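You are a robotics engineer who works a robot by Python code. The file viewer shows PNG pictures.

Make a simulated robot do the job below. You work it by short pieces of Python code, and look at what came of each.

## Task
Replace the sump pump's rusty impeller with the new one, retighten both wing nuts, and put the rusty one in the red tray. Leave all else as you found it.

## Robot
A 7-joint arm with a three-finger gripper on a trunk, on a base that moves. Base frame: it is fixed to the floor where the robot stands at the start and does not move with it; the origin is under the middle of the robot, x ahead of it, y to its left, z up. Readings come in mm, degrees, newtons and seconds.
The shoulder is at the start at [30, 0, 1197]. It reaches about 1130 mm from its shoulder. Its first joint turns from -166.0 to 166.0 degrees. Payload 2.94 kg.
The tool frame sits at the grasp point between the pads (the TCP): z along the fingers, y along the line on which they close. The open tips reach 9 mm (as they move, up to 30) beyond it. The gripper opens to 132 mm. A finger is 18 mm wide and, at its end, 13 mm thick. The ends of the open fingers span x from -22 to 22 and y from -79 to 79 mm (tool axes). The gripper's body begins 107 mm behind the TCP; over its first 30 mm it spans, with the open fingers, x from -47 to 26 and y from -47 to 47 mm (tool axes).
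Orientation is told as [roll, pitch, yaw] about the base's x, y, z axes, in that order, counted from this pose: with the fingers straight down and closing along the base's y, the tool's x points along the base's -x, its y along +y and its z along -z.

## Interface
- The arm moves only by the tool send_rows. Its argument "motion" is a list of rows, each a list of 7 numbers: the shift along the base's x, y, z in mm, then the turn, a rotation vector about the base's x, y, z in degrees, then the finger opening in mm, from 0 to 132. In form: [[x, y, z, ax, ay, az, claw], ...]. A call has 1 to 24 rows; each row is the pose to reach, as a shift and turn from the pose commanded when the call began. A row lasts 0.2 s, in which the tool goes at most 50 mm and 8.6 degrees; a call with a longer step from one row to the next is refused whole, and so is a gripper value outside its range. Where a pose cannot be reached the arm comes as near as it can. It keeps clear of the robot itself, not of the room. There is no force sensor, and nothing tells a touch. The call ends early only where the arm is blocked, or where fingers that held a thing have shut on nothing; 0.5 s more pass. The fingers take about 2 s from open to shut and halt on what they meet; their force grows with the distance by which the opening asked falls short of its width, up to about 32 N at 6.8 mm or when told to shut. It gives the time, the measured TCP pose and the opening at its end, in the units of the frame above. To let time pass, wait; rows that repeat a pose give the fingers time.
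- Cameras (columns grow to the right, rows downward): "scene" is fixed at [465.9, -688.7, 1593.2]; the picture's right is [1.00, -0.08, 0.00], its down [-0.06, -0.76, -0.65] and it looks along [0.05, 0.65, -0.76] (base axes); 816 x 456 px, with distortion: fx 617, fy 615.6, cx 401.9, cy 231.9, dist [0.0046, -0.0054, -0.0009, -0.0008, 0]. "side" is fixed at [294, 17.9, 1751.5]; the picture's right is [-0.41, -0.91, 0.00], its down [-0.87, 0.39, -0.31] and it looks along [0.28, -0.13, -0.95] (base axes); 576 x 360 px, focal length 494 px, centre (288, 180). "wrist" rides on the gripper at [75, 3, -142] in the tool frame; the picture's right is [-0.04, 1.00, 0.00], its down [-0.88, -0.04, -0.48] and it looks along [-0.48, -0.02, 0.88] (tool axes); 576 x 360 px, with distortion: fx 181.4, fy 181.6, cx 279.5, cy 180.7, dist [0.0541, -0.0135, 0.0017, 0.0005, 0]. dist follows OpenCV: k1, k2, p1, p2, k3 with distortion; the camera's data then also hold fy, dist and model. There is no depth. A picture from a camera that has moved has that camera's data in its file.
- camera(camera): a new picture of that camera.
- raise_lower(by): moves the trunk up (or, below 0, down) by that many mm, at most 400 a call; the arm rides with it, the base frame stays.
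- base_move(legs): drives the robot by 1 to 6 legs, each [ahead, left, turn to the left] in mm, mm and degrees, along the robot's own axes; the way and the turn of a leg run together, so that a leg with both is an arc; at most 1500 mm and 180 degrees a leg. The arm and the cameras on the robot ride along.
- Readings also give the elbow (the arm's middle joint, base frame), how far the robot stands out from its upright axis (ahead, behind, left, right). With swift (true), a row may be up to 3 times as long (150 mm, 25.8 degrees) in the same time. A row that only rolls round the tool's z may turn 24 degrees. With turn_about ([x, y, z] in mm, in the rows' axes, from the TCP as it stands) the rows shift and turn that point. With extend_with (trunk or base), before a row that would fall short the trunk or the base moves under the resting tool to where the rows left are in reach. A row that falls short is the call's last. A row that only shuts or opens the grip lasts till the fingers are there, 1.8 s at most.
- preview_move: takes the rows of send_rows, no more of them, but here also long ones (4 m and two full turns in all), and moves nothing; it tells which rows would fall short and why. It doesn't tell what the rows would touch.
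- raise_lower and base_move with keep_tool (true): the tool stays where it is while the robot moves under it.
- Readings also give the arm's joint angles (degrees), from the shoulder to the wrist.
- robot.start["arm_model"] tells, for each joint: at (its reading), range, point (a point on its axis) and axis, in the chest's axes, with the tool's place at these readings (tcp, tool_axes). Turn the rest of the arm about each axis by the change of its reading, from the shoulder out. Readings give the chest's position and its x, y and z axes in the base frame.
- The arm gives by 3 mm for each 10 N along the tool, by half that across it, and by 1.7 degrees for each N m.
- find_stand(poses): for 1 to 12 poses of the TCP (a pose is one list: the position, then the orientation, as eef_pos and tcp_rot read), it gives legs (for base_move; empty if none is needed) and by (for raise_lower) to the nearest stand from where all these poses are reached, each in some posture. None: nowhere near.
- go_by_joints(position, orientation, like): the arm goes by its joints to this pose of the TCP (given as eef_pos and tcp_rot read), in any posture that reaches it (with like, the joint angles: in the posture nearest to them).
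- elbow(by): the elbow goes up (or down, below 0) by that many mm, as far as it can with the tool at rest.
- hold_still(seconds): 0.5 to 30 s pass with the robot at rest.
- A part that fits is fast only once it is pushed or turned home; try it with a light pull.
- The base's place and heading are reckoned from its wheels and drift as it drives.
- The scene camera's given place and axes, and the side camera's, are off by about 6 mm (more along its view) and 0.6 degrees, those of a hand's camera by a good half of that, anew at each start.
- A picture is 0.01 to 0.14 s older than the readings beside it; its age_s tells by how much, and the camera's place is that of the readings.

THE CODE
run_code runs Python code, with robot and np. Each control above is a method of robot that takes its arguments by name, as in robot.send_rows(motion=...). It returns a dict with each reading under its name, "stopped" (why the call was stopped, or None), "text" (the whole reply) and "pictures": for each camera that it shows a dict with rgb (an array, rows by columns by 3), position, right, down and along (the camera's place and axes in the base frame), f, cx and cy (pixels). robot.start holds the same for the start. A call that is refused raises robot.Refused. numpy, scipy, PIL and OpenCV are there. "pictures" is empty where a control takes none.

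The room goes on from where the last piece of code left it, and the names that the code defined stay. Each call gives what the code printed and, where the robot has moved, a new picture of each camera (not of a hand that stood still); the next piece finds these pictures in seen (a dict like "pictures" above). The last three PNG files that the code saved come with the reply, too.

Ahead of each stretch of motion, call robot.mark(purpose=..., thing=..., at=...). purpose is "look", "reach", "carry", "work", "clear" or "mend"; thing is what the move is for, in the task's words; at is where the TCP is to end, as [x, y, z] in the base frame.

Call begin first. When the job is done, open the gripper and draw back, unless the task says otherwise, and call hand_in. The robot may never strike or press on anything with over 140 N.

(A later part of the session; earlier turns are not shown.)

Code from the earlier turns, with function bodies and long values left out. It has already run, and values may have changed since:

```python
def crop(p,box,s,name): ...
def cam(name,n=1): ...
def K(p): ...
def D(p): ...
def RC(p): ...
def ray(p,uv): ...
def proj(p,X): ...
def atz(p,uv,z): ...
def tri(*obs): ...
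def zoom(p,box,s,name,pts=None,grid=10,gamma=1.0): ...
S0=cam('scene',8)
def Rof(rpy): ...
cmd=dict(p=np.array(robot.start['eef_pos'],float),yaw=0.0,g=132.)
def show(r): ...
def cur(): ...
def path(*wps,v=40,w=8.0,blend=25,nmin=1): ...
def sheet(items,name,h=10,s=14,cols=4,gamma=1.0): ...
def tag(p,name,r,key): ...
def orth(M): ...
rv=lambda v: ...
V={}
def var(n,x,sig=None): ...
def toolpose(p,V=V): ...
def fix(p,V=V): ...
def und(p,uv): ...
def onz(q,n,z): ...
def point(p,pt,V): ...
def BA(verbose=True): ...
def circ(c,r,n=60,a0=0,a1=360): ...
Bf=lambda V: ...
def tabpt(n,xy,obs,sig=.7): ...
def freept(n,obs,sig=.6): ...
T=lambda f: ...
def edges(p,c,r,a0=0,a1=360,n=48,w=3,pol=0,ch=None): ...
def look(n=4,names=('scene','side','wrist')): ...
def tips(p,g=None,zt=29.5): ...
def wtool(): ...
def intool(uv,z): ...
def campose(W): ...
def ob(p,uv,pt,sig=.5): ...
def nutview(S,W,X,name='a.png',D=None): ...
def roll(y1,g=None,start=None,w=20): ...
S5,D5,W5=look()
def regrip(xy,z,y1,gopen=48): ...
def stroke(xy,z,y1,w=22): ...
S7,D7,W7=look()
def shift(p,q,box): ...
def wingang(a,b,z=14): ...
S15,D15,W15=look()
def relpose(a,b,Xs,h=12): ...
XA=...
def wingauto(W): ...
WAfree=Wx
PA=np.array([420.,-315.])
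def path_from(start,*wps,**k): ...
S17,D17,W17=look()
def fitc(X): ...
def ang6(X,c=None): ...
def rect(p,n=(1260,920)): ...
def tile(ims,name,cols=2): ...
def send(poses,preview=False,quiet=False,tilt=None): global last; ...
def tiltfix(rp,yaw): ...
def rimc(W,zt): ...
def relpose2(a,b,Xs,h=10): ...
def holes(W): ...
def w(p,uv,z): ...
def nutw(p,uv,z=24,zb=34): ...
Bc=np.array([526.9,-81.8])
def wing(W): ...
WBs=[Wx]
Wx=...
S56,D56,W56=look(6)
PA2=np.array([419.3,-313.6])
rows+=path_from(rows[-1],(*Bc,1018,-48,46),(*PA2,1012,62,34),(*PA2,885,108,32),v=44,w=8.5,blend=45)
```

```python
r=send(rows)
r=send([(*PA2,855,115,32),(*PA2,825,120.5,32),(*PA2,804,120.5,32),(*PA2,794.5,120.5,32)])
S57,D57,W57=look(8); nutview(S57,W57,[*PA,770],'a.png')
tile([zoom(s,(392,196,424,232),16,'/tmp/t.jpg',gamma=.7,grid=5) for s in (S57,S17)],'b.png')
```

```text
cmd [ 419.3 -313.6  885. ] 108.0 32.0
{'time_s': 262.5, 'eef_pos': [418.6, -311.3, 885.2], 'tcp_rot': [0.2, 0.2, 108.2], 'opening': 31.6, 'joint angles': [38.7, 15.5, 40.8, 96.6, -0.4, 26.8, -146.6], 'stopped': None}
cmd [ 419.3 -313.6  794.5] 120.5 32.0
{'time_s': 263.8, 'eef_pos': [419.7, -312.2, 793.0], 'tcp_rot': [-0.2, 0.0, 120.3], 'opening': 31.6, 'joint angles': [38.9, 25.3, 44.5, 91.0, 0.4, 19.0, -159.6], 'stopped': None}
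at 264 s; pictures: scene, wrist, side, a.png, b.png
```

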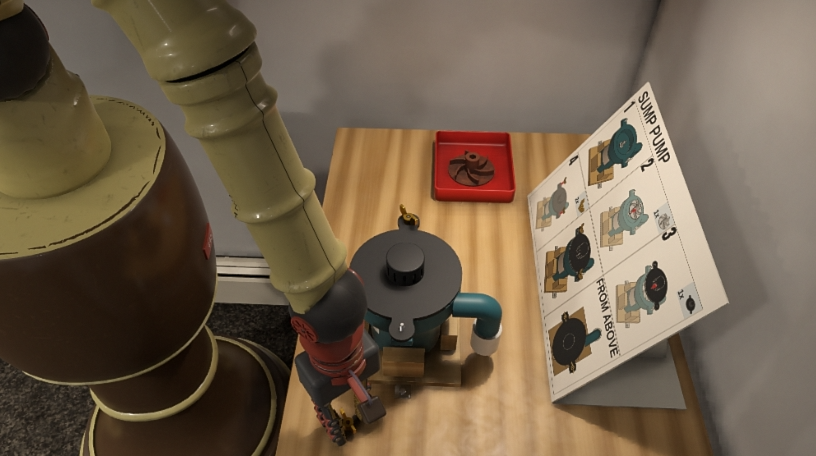

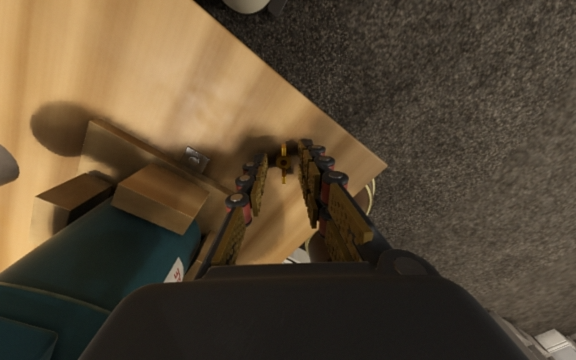

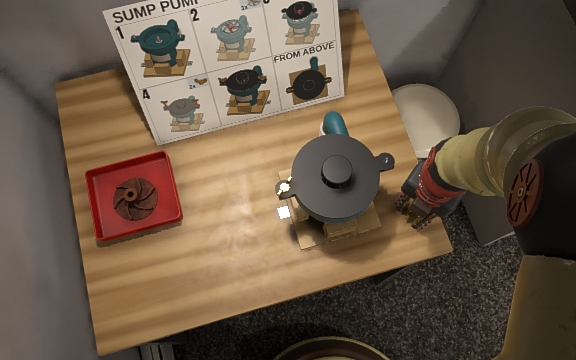

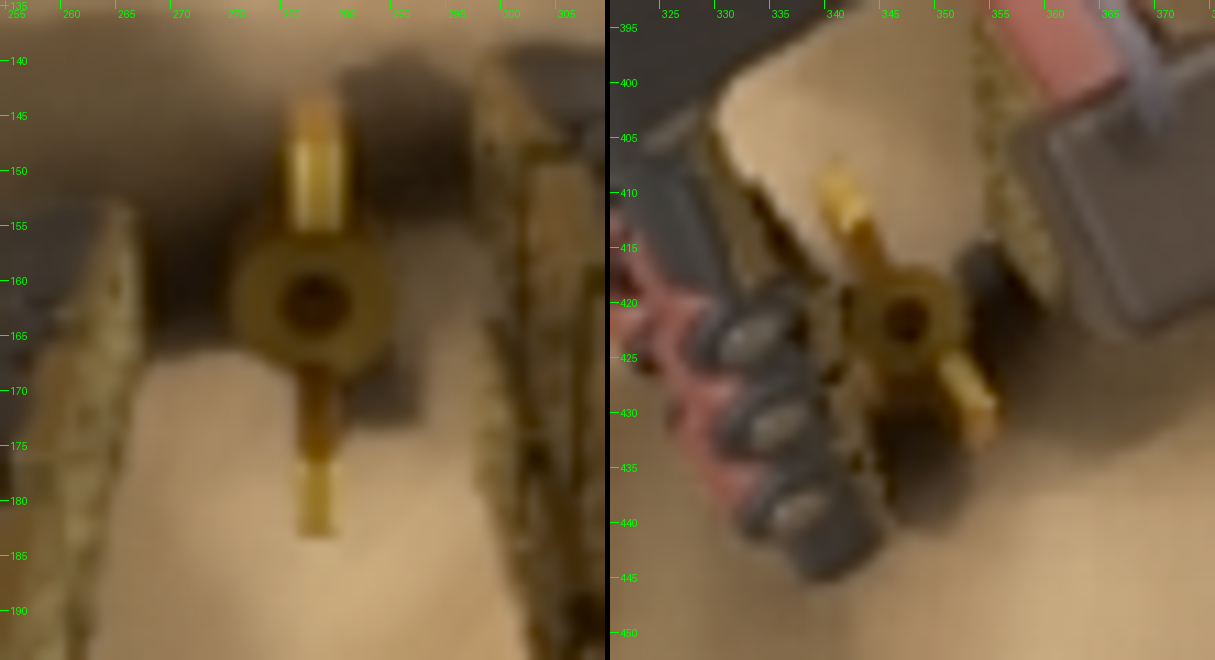

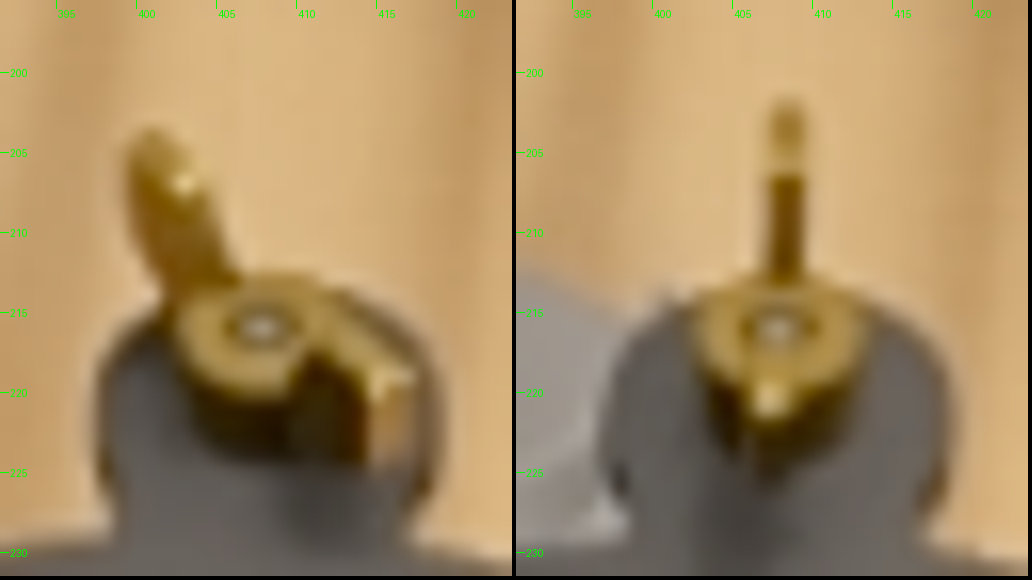

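```python
r=send([(*PA2,794.5,120.5,0)]); assert 11<r['opening']<16
Ac=V['A'][:2]+[.9,-.6]
robot.mark(purpose='carry',thing='near wing nut',at=[500.3,-265.9,964])
rows=[(*PA2,804,120.5,0)]
rows+=path_from(rows[-1],(*PA2,1000,124,0),(*Ac,1003,136,0),(*Ac,981,136,0),v=38,blend=32)+[(*Ac,975,136,0)]
print(np.array(rows).round())
r=send(rows)
S58,D58,W58=look(8); nutview(S58,W58,V['A'],'b.png')
XA2=[x for i,x in enumerate(XA) if i!=0]
refA=nutw(W5,(283.1,162.5))
for W in (W7,W15,WAfree,W58):
    uv=np.array([283.1,162.5])+shift(W5,W,(277,142,290,186))[0]; print(uv,nutw(relpose2(W5,W,XA2),uv)-refA)
```

```text
cmd [ 419.3 -313.6  794.5] 120.5 0.0
{'time_s': 264.9, 'eef_pos': [419.6, -311.9, 793.2], 'tcp_rot': [-0.1, -0.1, 120.3], 'opening': 13.5, 'joint angles': [38.9, 25.3, 44.5, 91.0, 0.4, 19.1, -159.6], 'stopped': None}
[[ 419. -314.  804.  120.    0.]
 [ 419. -314.  822.  121.    0.]
 [ 419. -314.  859.  121.    0.]
 [ 419. -314.  896.  122.    0.]
 [ 419. -314.  933.  123.    0.]
 [ 419. -314.  969.  123.    0.]
 [ 435. -305.  999.  126.    0.]
 [ 467. -286. 1002.  131.    0.]
 [ 498. -268.  998.  136.    0.]
 [ 501. -266.  981.  136.    0.]
 [ 501. -266.  975.  136.    0.]]
cmd [ 501.2 -266.5  975. ] 136.0 0.0
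{'time_s': 267.5, 'eef_pos': [502.1, -266.1, 974.3], 'tcp_rot': [0.2, 0.0, 136.1], 'opening': 13.5, 'joint angles': [29.5, 12.8, 34.3, 93.5, -0.2, 39.1, -165.4], 'stopped': None}
pts 14 0.11 [-0.72  0.92 -0.69 -0.41 -0.26  0.39]
[283.02 162.51] [ 0.32866172 -0.16326029  1.26528967]
pts 14 0.13 [-0.39 -0.83  0.25 -0.18 -0.26 -0.09]
[282.68 162.22] [ 0.66796956 -0.11555943  3.31262007]
pts 13 0.18 [-0.47  0.08 -0.74 -0.15 -0.08  0.34]
[283.3  162.16] [ 0.15642482 -1.19278572  8.11644541]
pts 13 0.24 [-1.85  0.25  0.43 -0.01 -0.26  0.54]
[282.54 161.18] [ 1.08032903 -1.21000957 14.6876877 ]
at 268 s; pictures: scene, wrist, side, b.png
```

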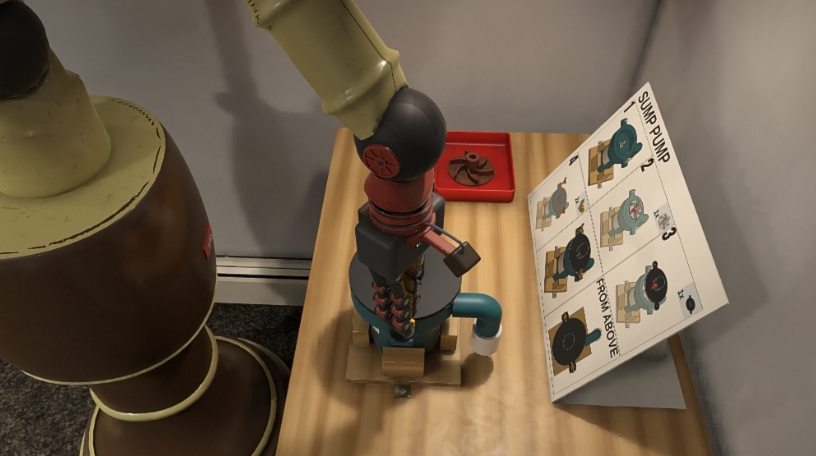

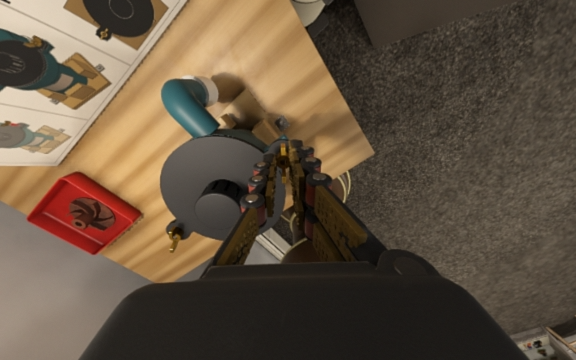

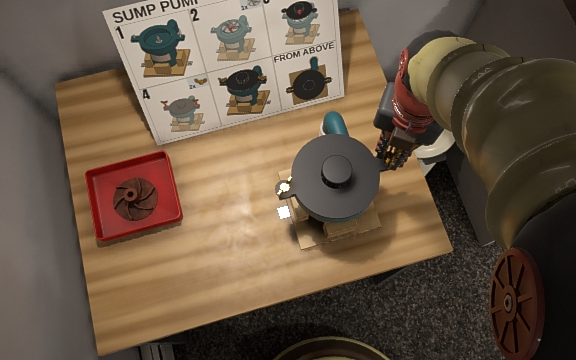

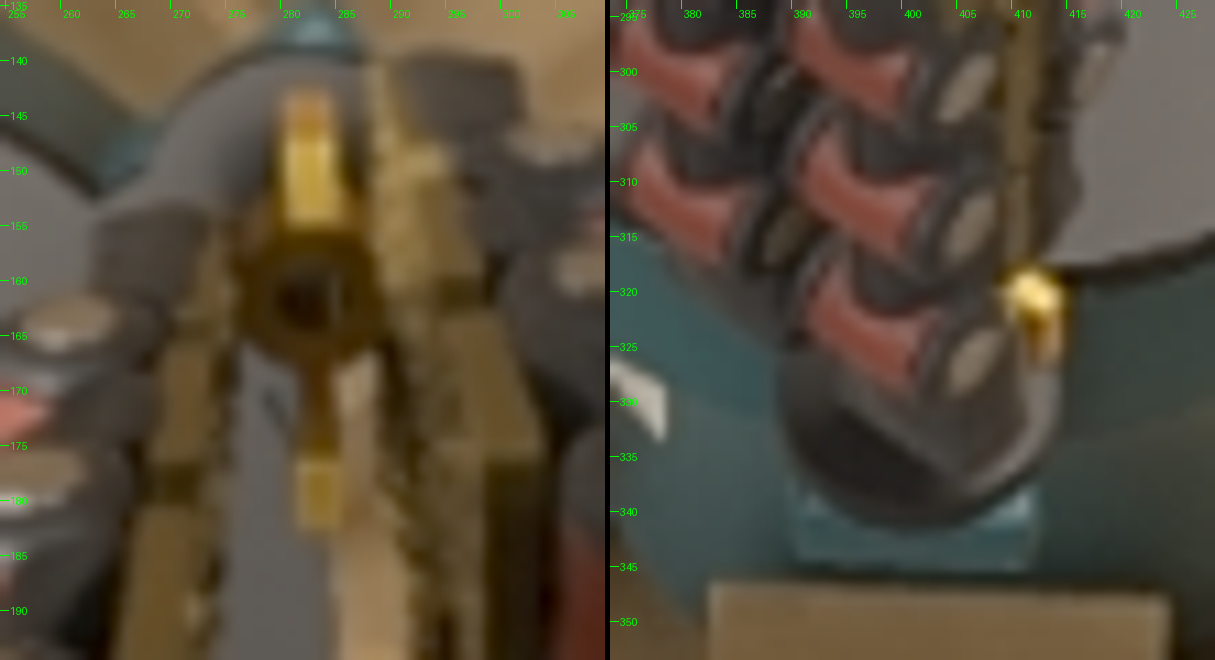

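```python
uvA=(282.9,161.9)
e=nutw(relpose2(W5,W58,XA2),uvA)-refA; print(e); Ac=Ac-e[:2]*.9
r=send([(*Ac,973.5,136,0),(*Ac,972,136,0)])
S59,D59,W59=look(8); e=nutw(relpose2(W5,W59,XA2),uvA)-refA; print(e); nutview(S59,W59,V['A'],'a.png')
if np.linalg.norm(e[:2])<1.3:
    Ac=Ac-e[:2]*.8
    r=send([(*Ac,z,136,0) for z in (971,969.5,966.5,962.7)])
    S60,D60,W60=look(6); e=nutw(relpose2(W5,W60,XA2),uvA)-refA; print(e); nutview(S60,W60,V['A'],'b.png')
```

```text
pts 13 0.24 [-1.85  0.25  0.43 -0.01 -0.26  0.54]
[ 0.26808719 -0.90480222 14.68512953]
cmd [ 501.  -265.7  972. ] 136.0 0.0
{'time_s': 268.2, 'eef_pos': [502.6, -265.7, 972.5], 'tcp_rot': [0.2, 0.0, 136.1], 'opening': 13.5, 'joint angles': [29.4, 13.1, 34.5, 93.4, -0.2, 38.8, -165.4], 'stopped': None}
pts 13 0.21 [-1.63  0.45 -1.16 -0.05 -0.21  0.5 ]
[ 0.96075    -0.33689783 11.29453764]
cmd [ 500.2 -265.4  962.7] 136.0 0.0
{'time_s': 269.3, 'eef_pos': [500.1, -263.7, 963.6], 'tcp_rot': [0.1, 0.1, 136.1], 'opening': 13.5, 'joint angles': [29.4, 13.6, 35.0, 93.5, -0.2, 37.7, -165.3], 'stopped': None}
pts 14 0.1 [-0.03 -0.98 -0.65 -0.06  0.01  0.49]
[0.00983049 0.23191233 2.90805102]
at 269 s; pictures: scene, wrist, side, a.png, b.png
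```

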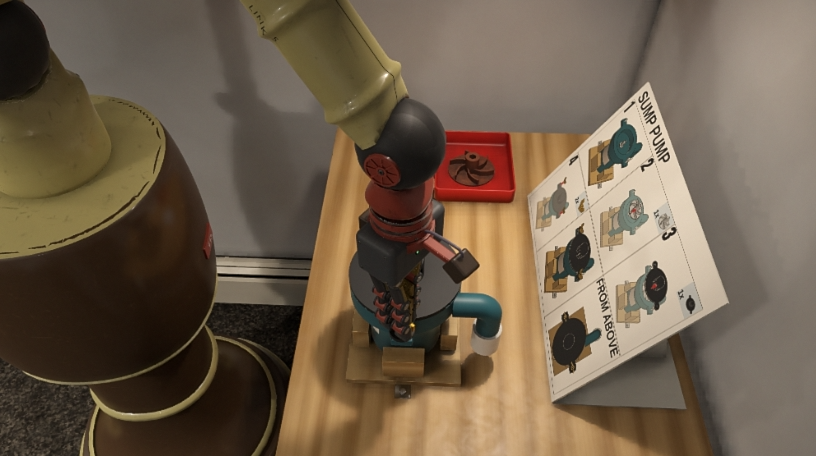

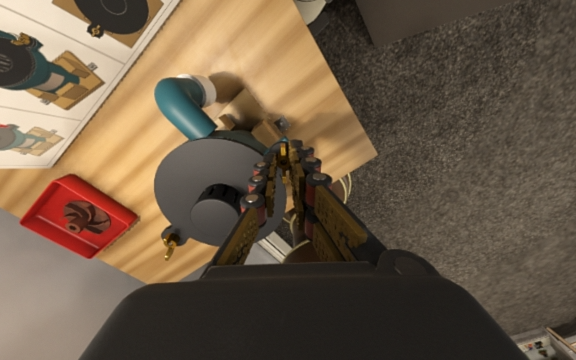

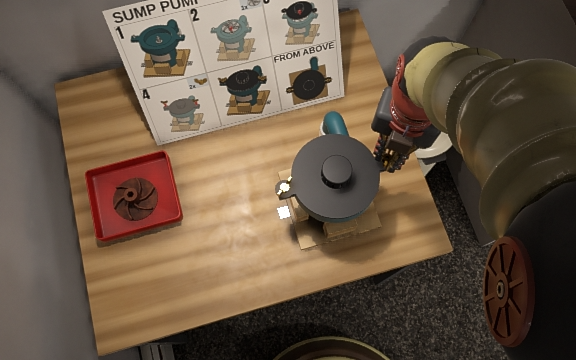

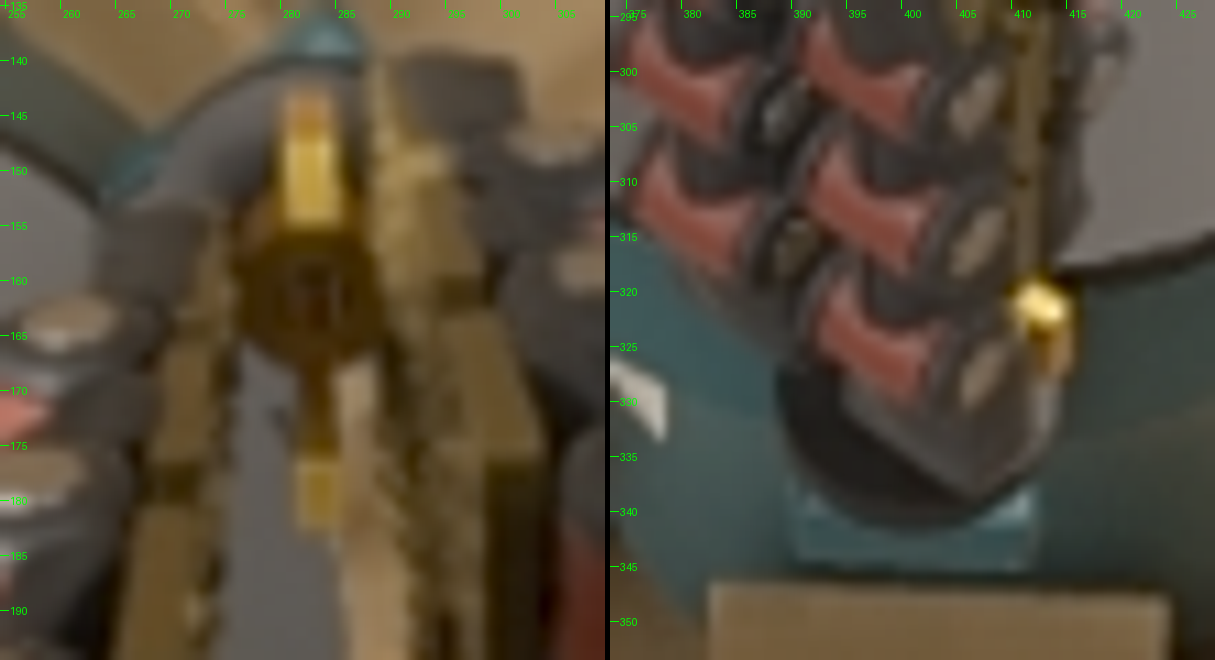

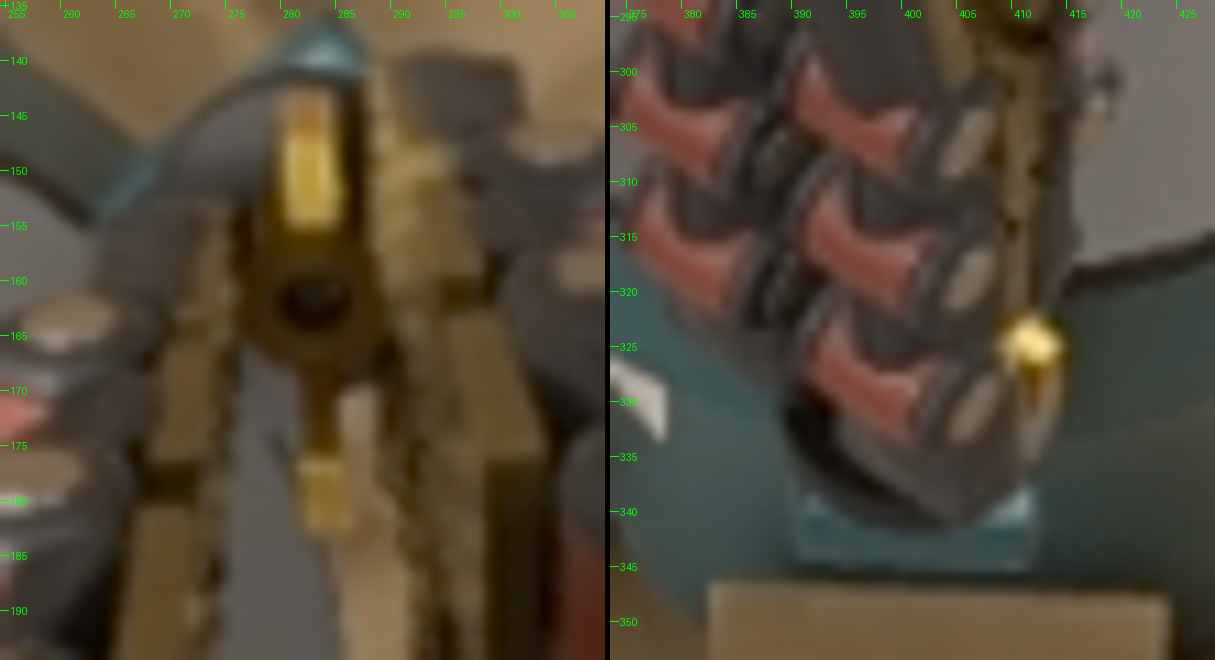

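```python
Ac=np.array([500.5,-266.2])
robot.mark(purpose='work',thing='near wing nut',at=[500.3,-265.9,960])
r=stroke(Ac,961.2,-194); tA=330
S61,D61,W61=look(4); lag=wing(W61); print(lag); nutview(S61,W61,V['A'],'a.png')
```

```text
cmd [ 500.5 -266.2  961.2] -194.0 0.0
{'time_s': 273.0, 'eef_pos': [500.4, -264.9, 963.0], 'tcp_rot': [0.1, 0.1, 166.0], 'opening': 13.3, 'joint angles': [29.5, 13.6, 35.2, 93.2, 0.0, 37.6, 164.5], 'stopped': None}
3.1
at 273 s; pictures: scene, wrist, side, a.png
```

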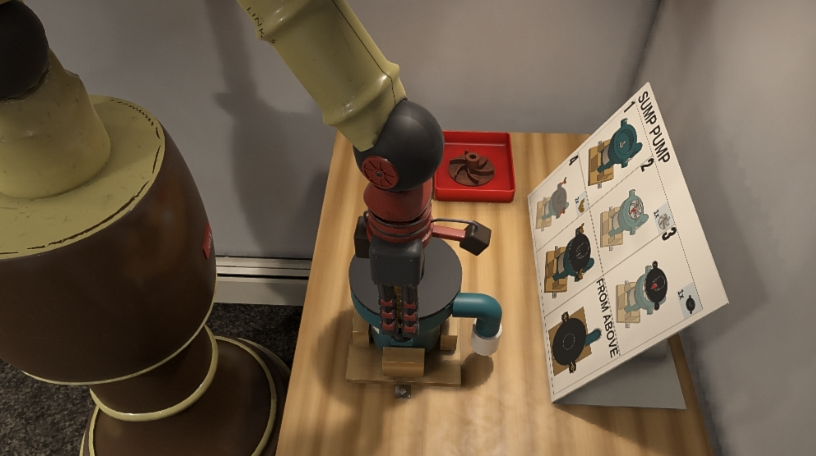

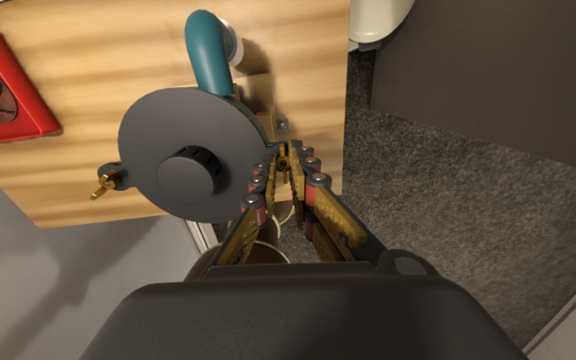

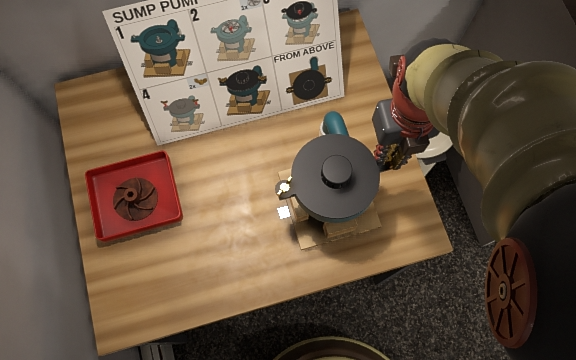

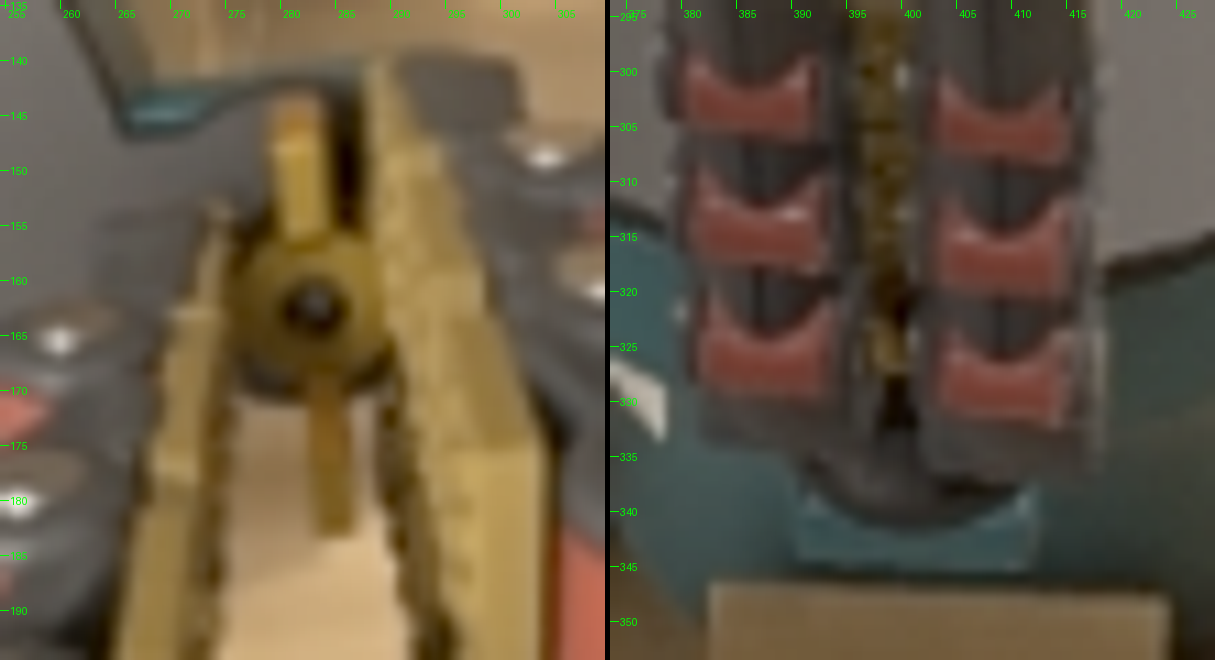

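```python
WAs=[W61]
for i in range(6):
    gz=959.9+4-tA/360
    r=regrip(Ac,gz,-14+float(np.clip(lag,-4,12)))
    if r['stopped'] or not 11<r['opening']<16: break
    r=stroke(Ac,gz-1.2,-194,w=23); tA+=180
    Sx,Dx,Wx=look(3); lag=wing(Wx); WAs.append(Wx); print('turn',tA,'lag',lag)
    if r['stopped'] or r['opening']>14.5 or abs(r['tcp_rot'][2]-166)>.8: break
tile([zoom(w_,(268,138,298,188),6.5,'/tmp/t.jpg',gamma=.7,grid=5) for w_ in WAs],'a.png',cols=7)
```

```text
cmd [ 500.5 -266.2  963. ] -10.9 0.0
{'time_s': 277.7, 'eef_pos': [501.0, -266.1, 962.3], 'tcp_rot': [0.0, 0.4, -10.7], 'opening': 13.3, 'joint angles': [29.5, 14.0, 35.0, 92.9, -0.2, 38.2, -18.7], 'stopped': None}
cmd [ 500.5 -266.2  961.8] -194.0 0.0
{'time_s': 280.1, 'eef_pos': [500.9, -267.0, 960.7], 'tcp_rot': [-0.1, -0.2, 166.0], 'opening': 13.3, 'joint angles': [29.6, 13.8, 35.2, 93.0, 0.2, 38.0, 164.2], 'stopped': None}
turn 510 lag 1.8
cmd [ 500.5 -266.2  962.5] -12.2 0.0
{'time_s': 284.8, 'eef_pos': [501.1, -268.1, 961.1], 'tcp_rot': [0.0, 0.2, -12.0], 'opening': 13.5, 'joint angles': [29.5, 13.9, 35.2, 92.9, -0.1, 38.0, -17.4], 'stopped': None}
cmd [ 500.5 -266.2  961.3] -194.0 0.0
{'time_s': 287.2, 'eef_pos': [499.6, -265.1, 960.8], 'tcp_rot': [0.0, 0.1, 166.1], 'opening': 13.1, 'joint angles': [29.6, 13.7, 35.4, 93.0, 0.2, 37.6, 164.2], 'stopped': None}
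turn 690 lag 2.5
cmd [ 500.5 -266.2  962. ] -11.5 0.0
{'time_s': 292.0, 'eef_pos': [499.4, -267.2, 960.2], 'tcp_rot': [-0.2, 0.4, -11.4], 'opening': 13.1, 'joint angles': [29.4, 13.8, 35.4, 92.8, -0.5, 38.1, -17.7], 'stopped': None}
cmd [ 500.5 -266.2  960.8] -194.0 0.0
{'time_s': 294.4, 'eef_pos': [500.9, -265.6, 960.4], 'tcp_rot': [-0.2, -0.1, 166.0], 'opening': 13.1, 'joint angles': [29.6, 13.8, 35.5, 92.8, 0.4, 37.9, 164.1], 'stopped': None}
turn 870 lag -0.2
cmd [ 500.5 -266.2  961.5] -14.2 0.0
{'time_s': 299.1, 'eef_pos': [499.9, -267.7, 960.6], 'tcp_rot': [-0.5, 0.1, -14.0], 'opening': 13.1, 'joint angles': [29.4, 13.5, 35.6, 92.9, -0.6, 37.7, -14.9], 'stopped': None}
cmd [ 500.5 -266.2  960.3] -194.0 0.0
{'time_s': 301.6, 'eef_pos': [502.2, -265.5, 960.1], 'tcp_rot': [-0.2, -0.3, 165.8], 'opening': 13.1, 'joint angles': [29.6, 13.8, 35.5, 92.7, 0.2, 37.9, 164.5], 'stopped': None}
turn 1050 lag 0.8
cmd [ 500.5 -266.2  961. ] -13.2 0.0
{'time_s': 306.1, 'eef_pos': [501.7, -267.1, 959.1], 'tcp_rot': [-0.1, 0.1, -13.5], 'opening': 13.6, 'joint angles': [29.5, 13.8, 35.4, 92.8, -0.1, 37.9, -15.9], 'stopped': None}
cmd [ 500.5 -266.2  959.8] -194.0 0.0
{'time_s': 308.5, 'eef_pos': [501.0, -265.7, 960.9], 'tcp_rot': [-0.1, -0.2, 166.1], 'opening': 13.2, 'joint angles': [29.6, 13.8, 35.4, 92.8, 0.2, 37.9, 164.2], 'stopped': None}
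turn 1230 lag 1.8
cmd [ 500.5 -266.2  960.5] -12.2 0.0
{'time_s': 313.0, 'eef_pos': [500.2, -265.6, 959.3], 'tcp_rot': [-0.4, 0.1, -12.4], 'opening': 13.7, 'joint angles': [29.4, 13.6, 35.7, 92.9, -0.5, 37.7, -16.6], 'stopped': None}
cmd [ 500.5 -266.2  959.3] -194.0 0.0
{'time_s': 315.4, 'eef_pos': [501.2, -265.7, 958.3], 'tcp_rot': [-0.2, 0.4, 165.6], 'opening': 13.7, 'joint angles': [29.7, 13.6, 35.8, 93.0, 0.5, 37.2, 164.3], 'stopped': None}
turn 1410 lag 1.8
at 315 s; pictures: scene, wrist, side, a.png
```

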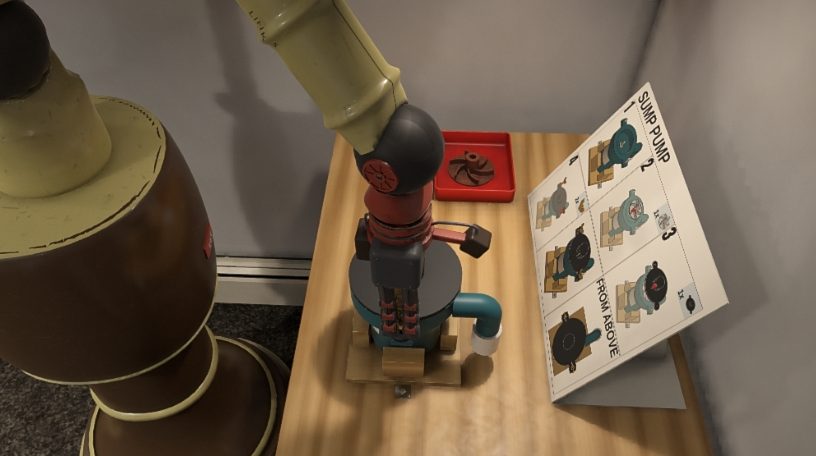

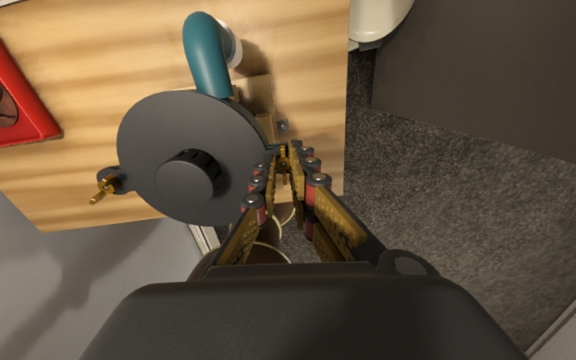

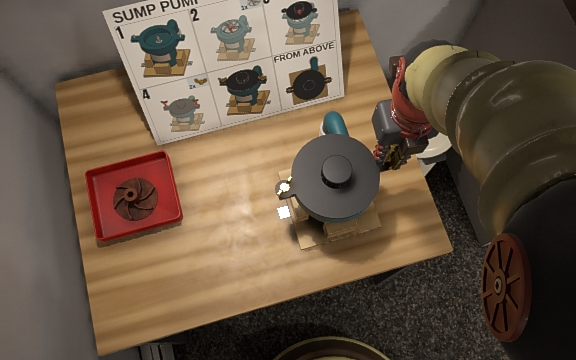

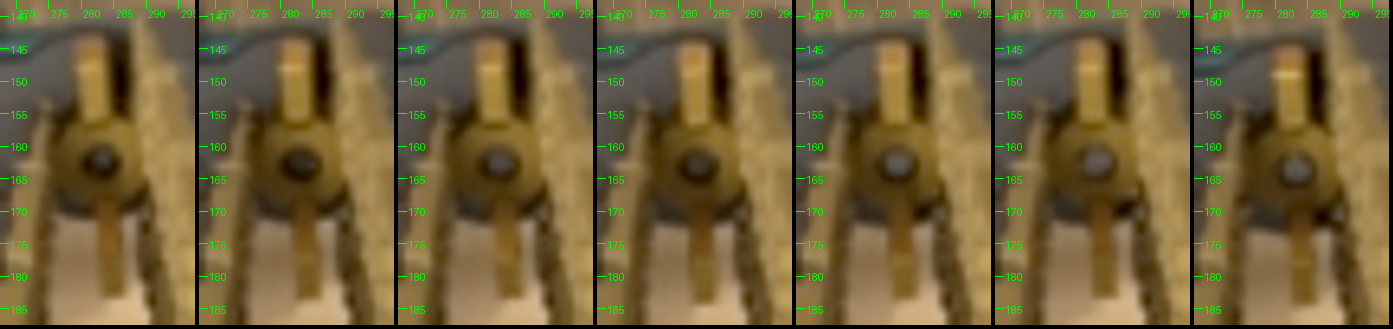

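```python
r=regrip(Ac,960.3,-12)
Sx,Dx,Wx=look(3); WAs=[Wx]
r=send(roll(-46,w=12))
Sx,Dx,Wx=look(3); WAs.append(Wx); print([wing(w_) for w_ in WAs])
tile([zoom(w_,(268,138,298,188),11,'/tmp/t.jpg',gamma=.7,grid=5) for w_ in WAs],'a.png',cols=3)
```

```text
cmd [ 500.5 -266.2  960.3] -12.0 0.0
{'time_s': 319.9, 'eef_pos': [500.2, -266.8, 959.6], 'tcp_rot': [-0.1, 0.3, -11.7], 'opening': 13.3, 'joint angles': [29.5, 13.7, 35.7, 92.6, -0.3, 37.9, -17.5], 'stopped': None}
cmd [ 500.5 -266.2  960.3] -46.0 0.0
{'time_s': 321.1, 'eef_pos': [500.1, -266.5, 959.5], 'tcp_rot': [-0.4, 0.1, -45.9], 'opening': 13.3, 'joint angles': [29.4, 13.7, 35.8, 92.7, -0.6, 37.8, 17.0], 'stopped': None}
[np.float64(-0.8), np.float64(0.8)]
at 321 s; pictures: scene, wrist, side, a.png
```

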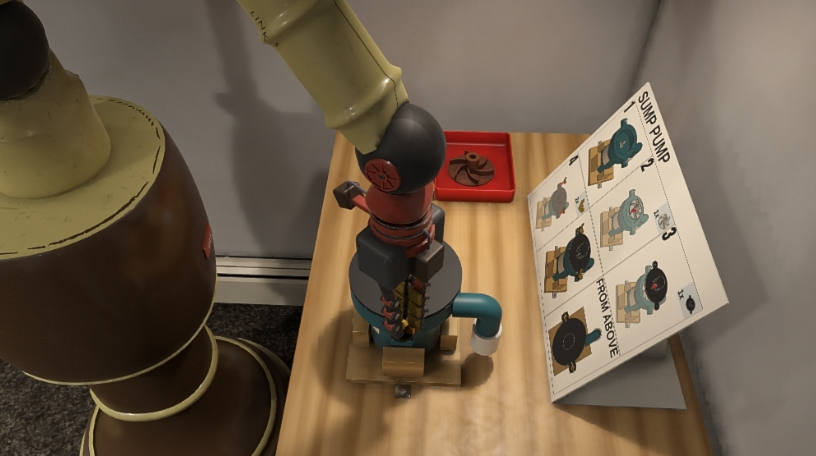

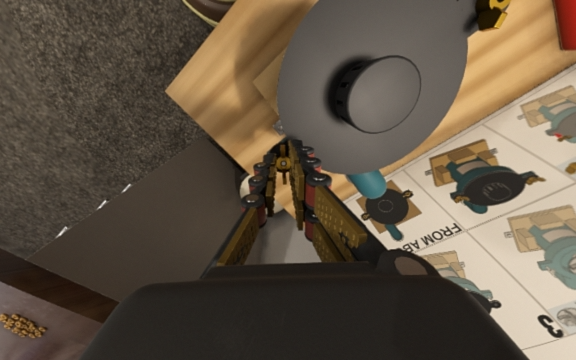

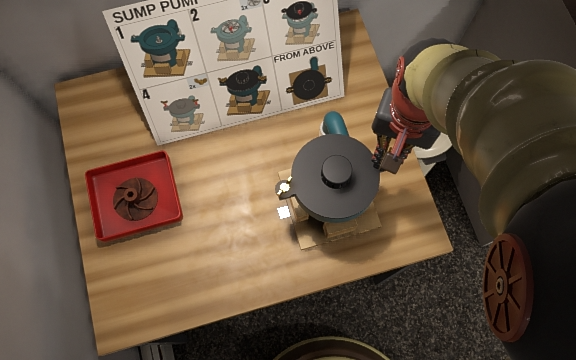

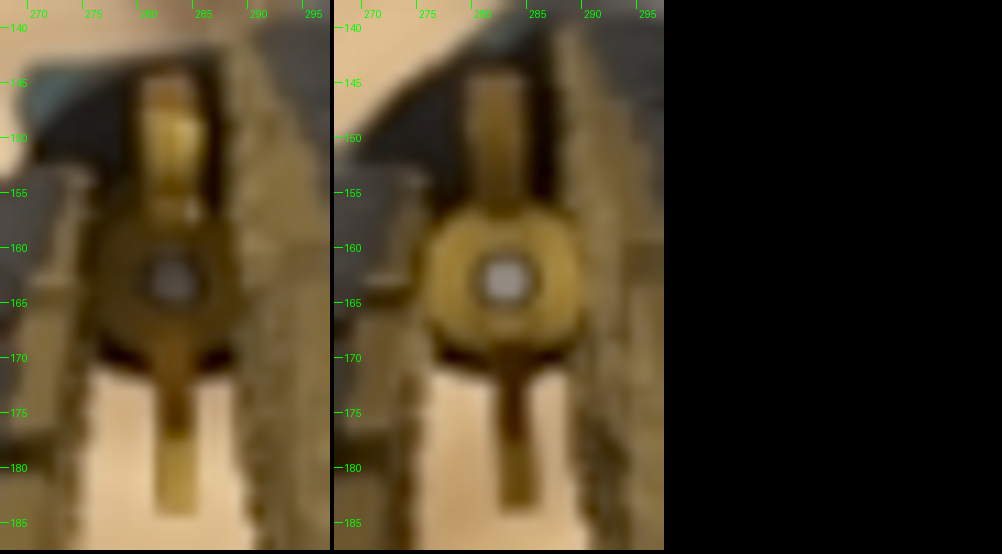

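```python
r=send(roll(-92,w=8))
Sx,Dx,Wx=look(4); WAs.append(Wx); yl=(r['tcp_rot'][2]+campose(Wx)[1][2])/2-cmd['yaw']; print('wrist lag',yl)
tile([zoom(w_,(268,138,298,188),11,'/tmp/t.jpg',gamma=.7,grid=5) for w_ in WAs+[WBs[-1]]],'a.png',cols=4)
```

```text
cmd [ 500.5 -266.2  960.3] -92.0 0.0
{'time_s': 322.8, 'eef_pos': [500.2, -266.3, 959.4], 'tcp_rot': [-0.5, -0.2, -91.1], 'opening': 13.4, 'joint angles': [29.4, 13.8, 35.7, 92.7, -0.6, 38.0, 62.2], 'stopped': None}
wrist lag 0.9200000000000017
at 323 s; pictures: scene, wrist, side, a.png
```

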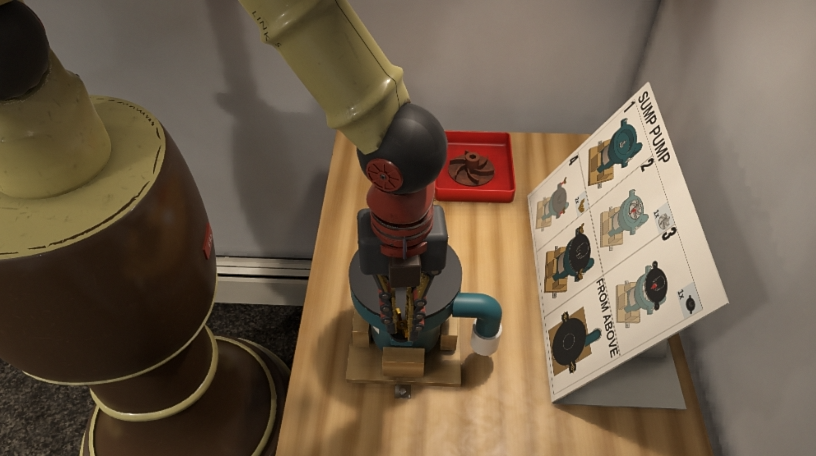

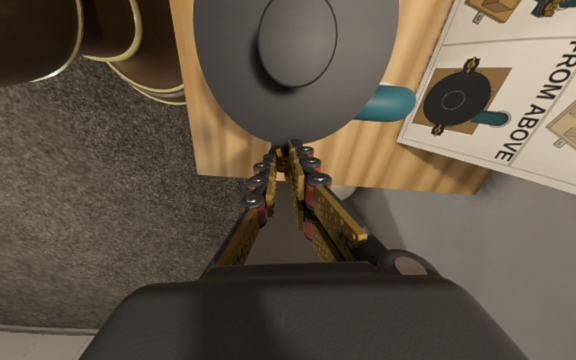

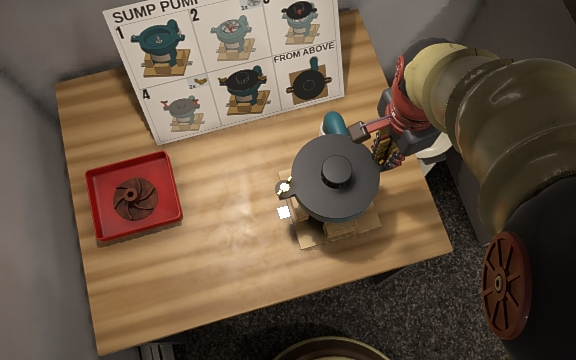

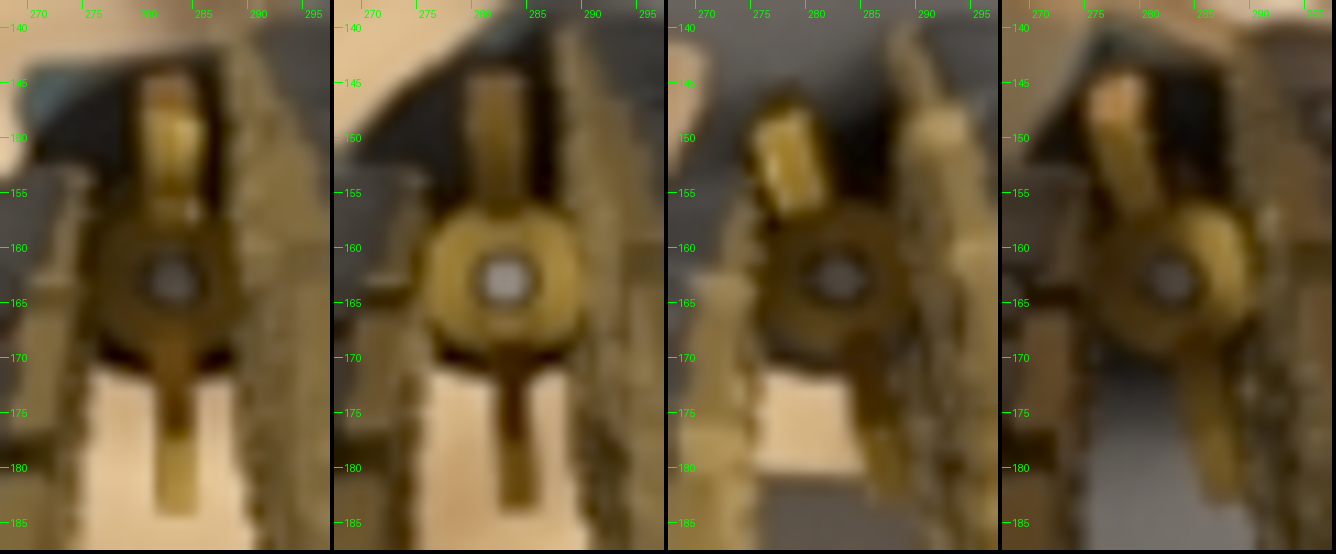

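```python
robot.mark(purpose='clear',thing='near wing nut',at=[390,-335,1110])
rows=[(*Ac,960.3,-92,46),(*Ac,974,-92,46)]
rows+=path_from(rows[-1],(*Ac,1045,-92,80),(390,-335,1110,-92,132),v=38,blend=35)
r=send(rows)
S70,D70,W70=look(8)
tile([zoom(s,(335,120,525,400),3.4,'/tmp/t.jpg',gamma=.8,grid=0) for s in (S70,S0)],'a.png')
tile([zoom(s,b,9,'/tmp/t.jpg',gamma=.7,grid=5) for b in ((384,303,420,347),(390,196,426,240)) for s in (S70,S0)],'b.png',cols=4)
print('tray',shift(S0,S70,(428,186,520,208)),'sheet',shift(S0,S70,(560,200,680,330)),'pipe',shift(S0,S70,(455,285,510,360)))
```

```text
cmd [ 390. -335. 1110.] -92.0 132.0
{'time_s': 326.3, 'eef_pos': [391.0, -332.3, 1107.9], 'tcp_rot': [-0.4, 0.2, -92.0], 'opening': 132.1, 'joint angles': [42.9, -1.1, 29.5, 99.8, 0.1, 52.1, 49.1], 'stopped': None}
tray (array([0.01, 0.07]), 0.996) sheet (array([ 0.01, -0.01]), 0.998) pipe (array([ 0.01, -0.02]), 1.0)
at 326 s; pictures: scene, wrist, side, a.png, b.png
```

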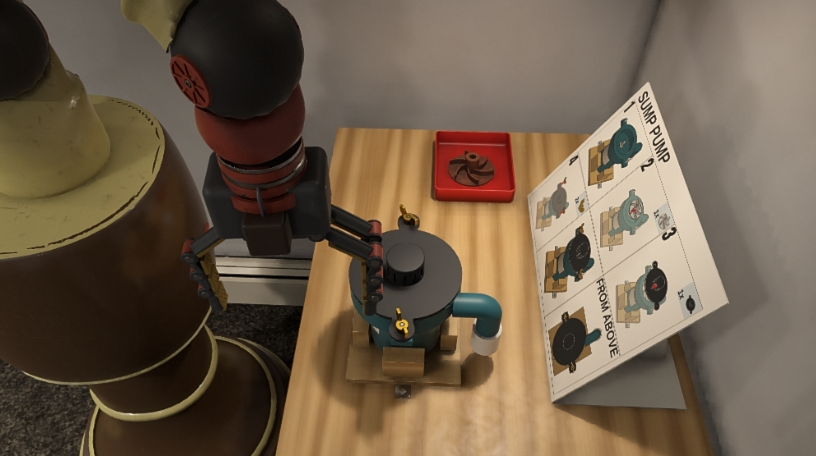

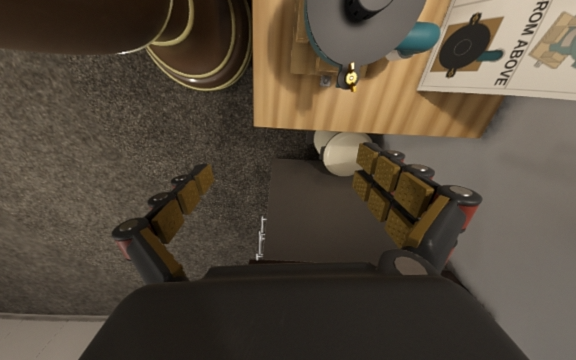

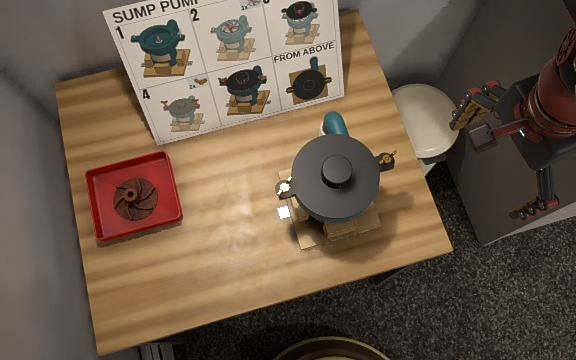

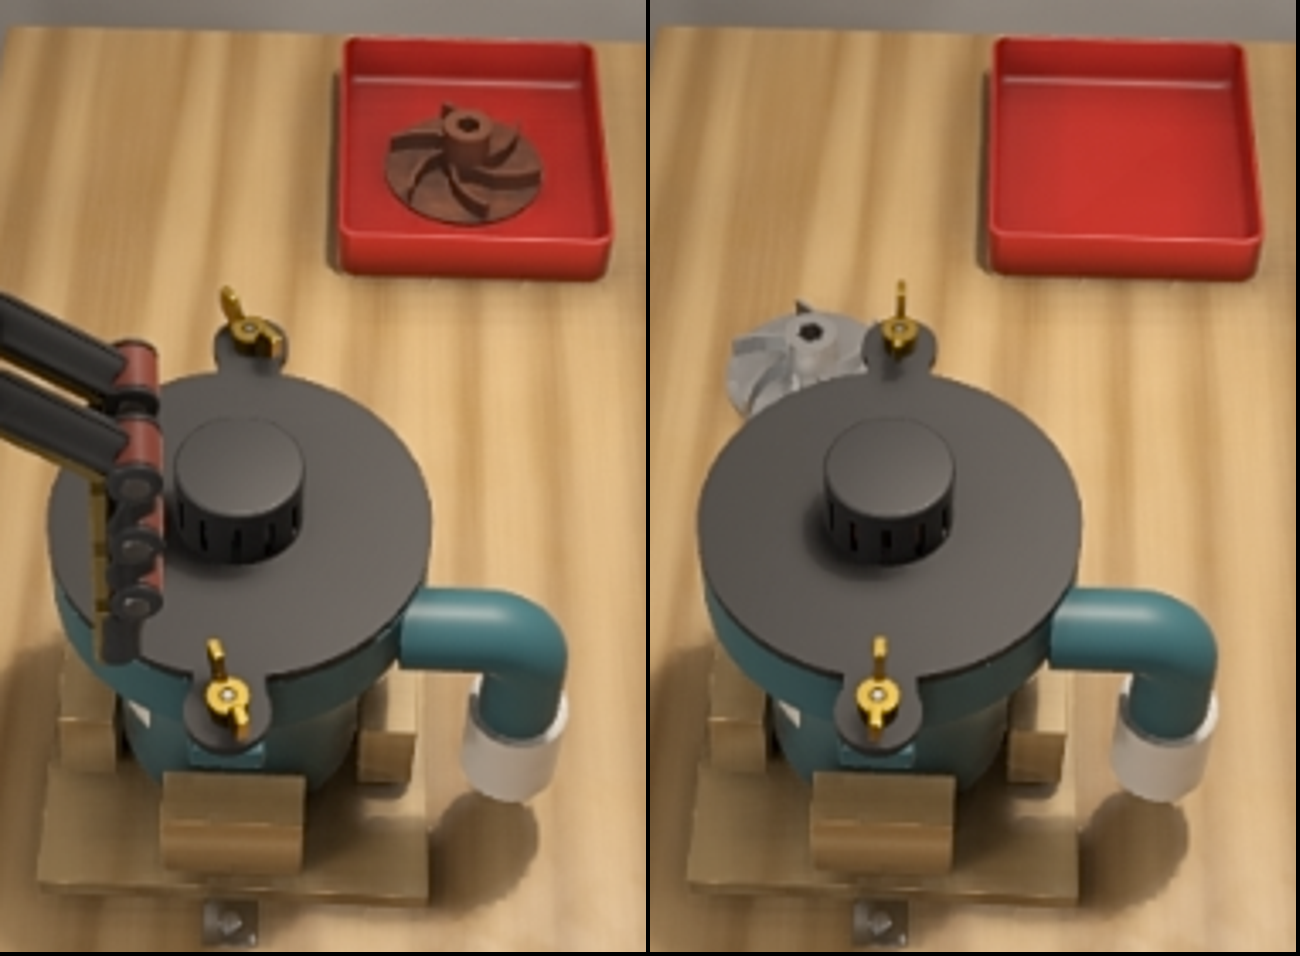

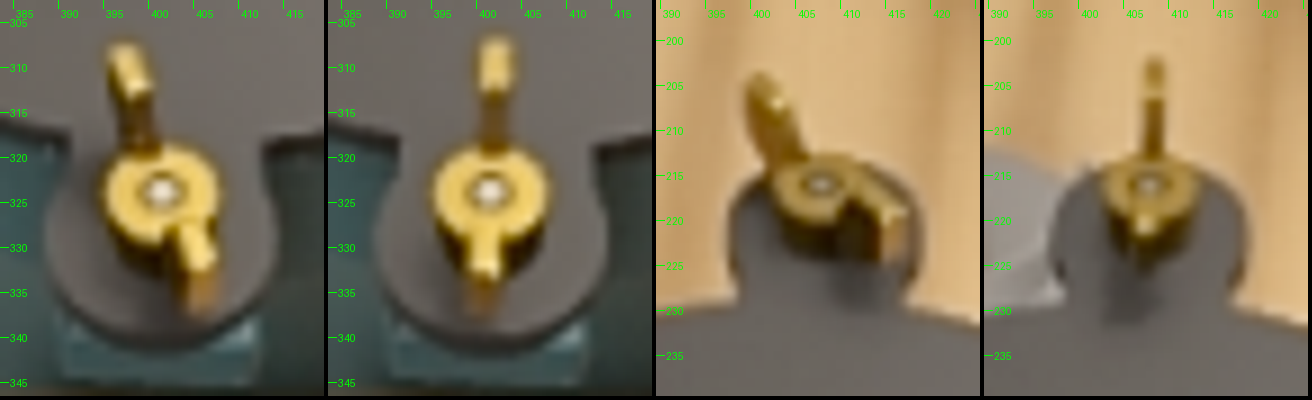

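Request:
hand_in()

```text
Handed in.
```

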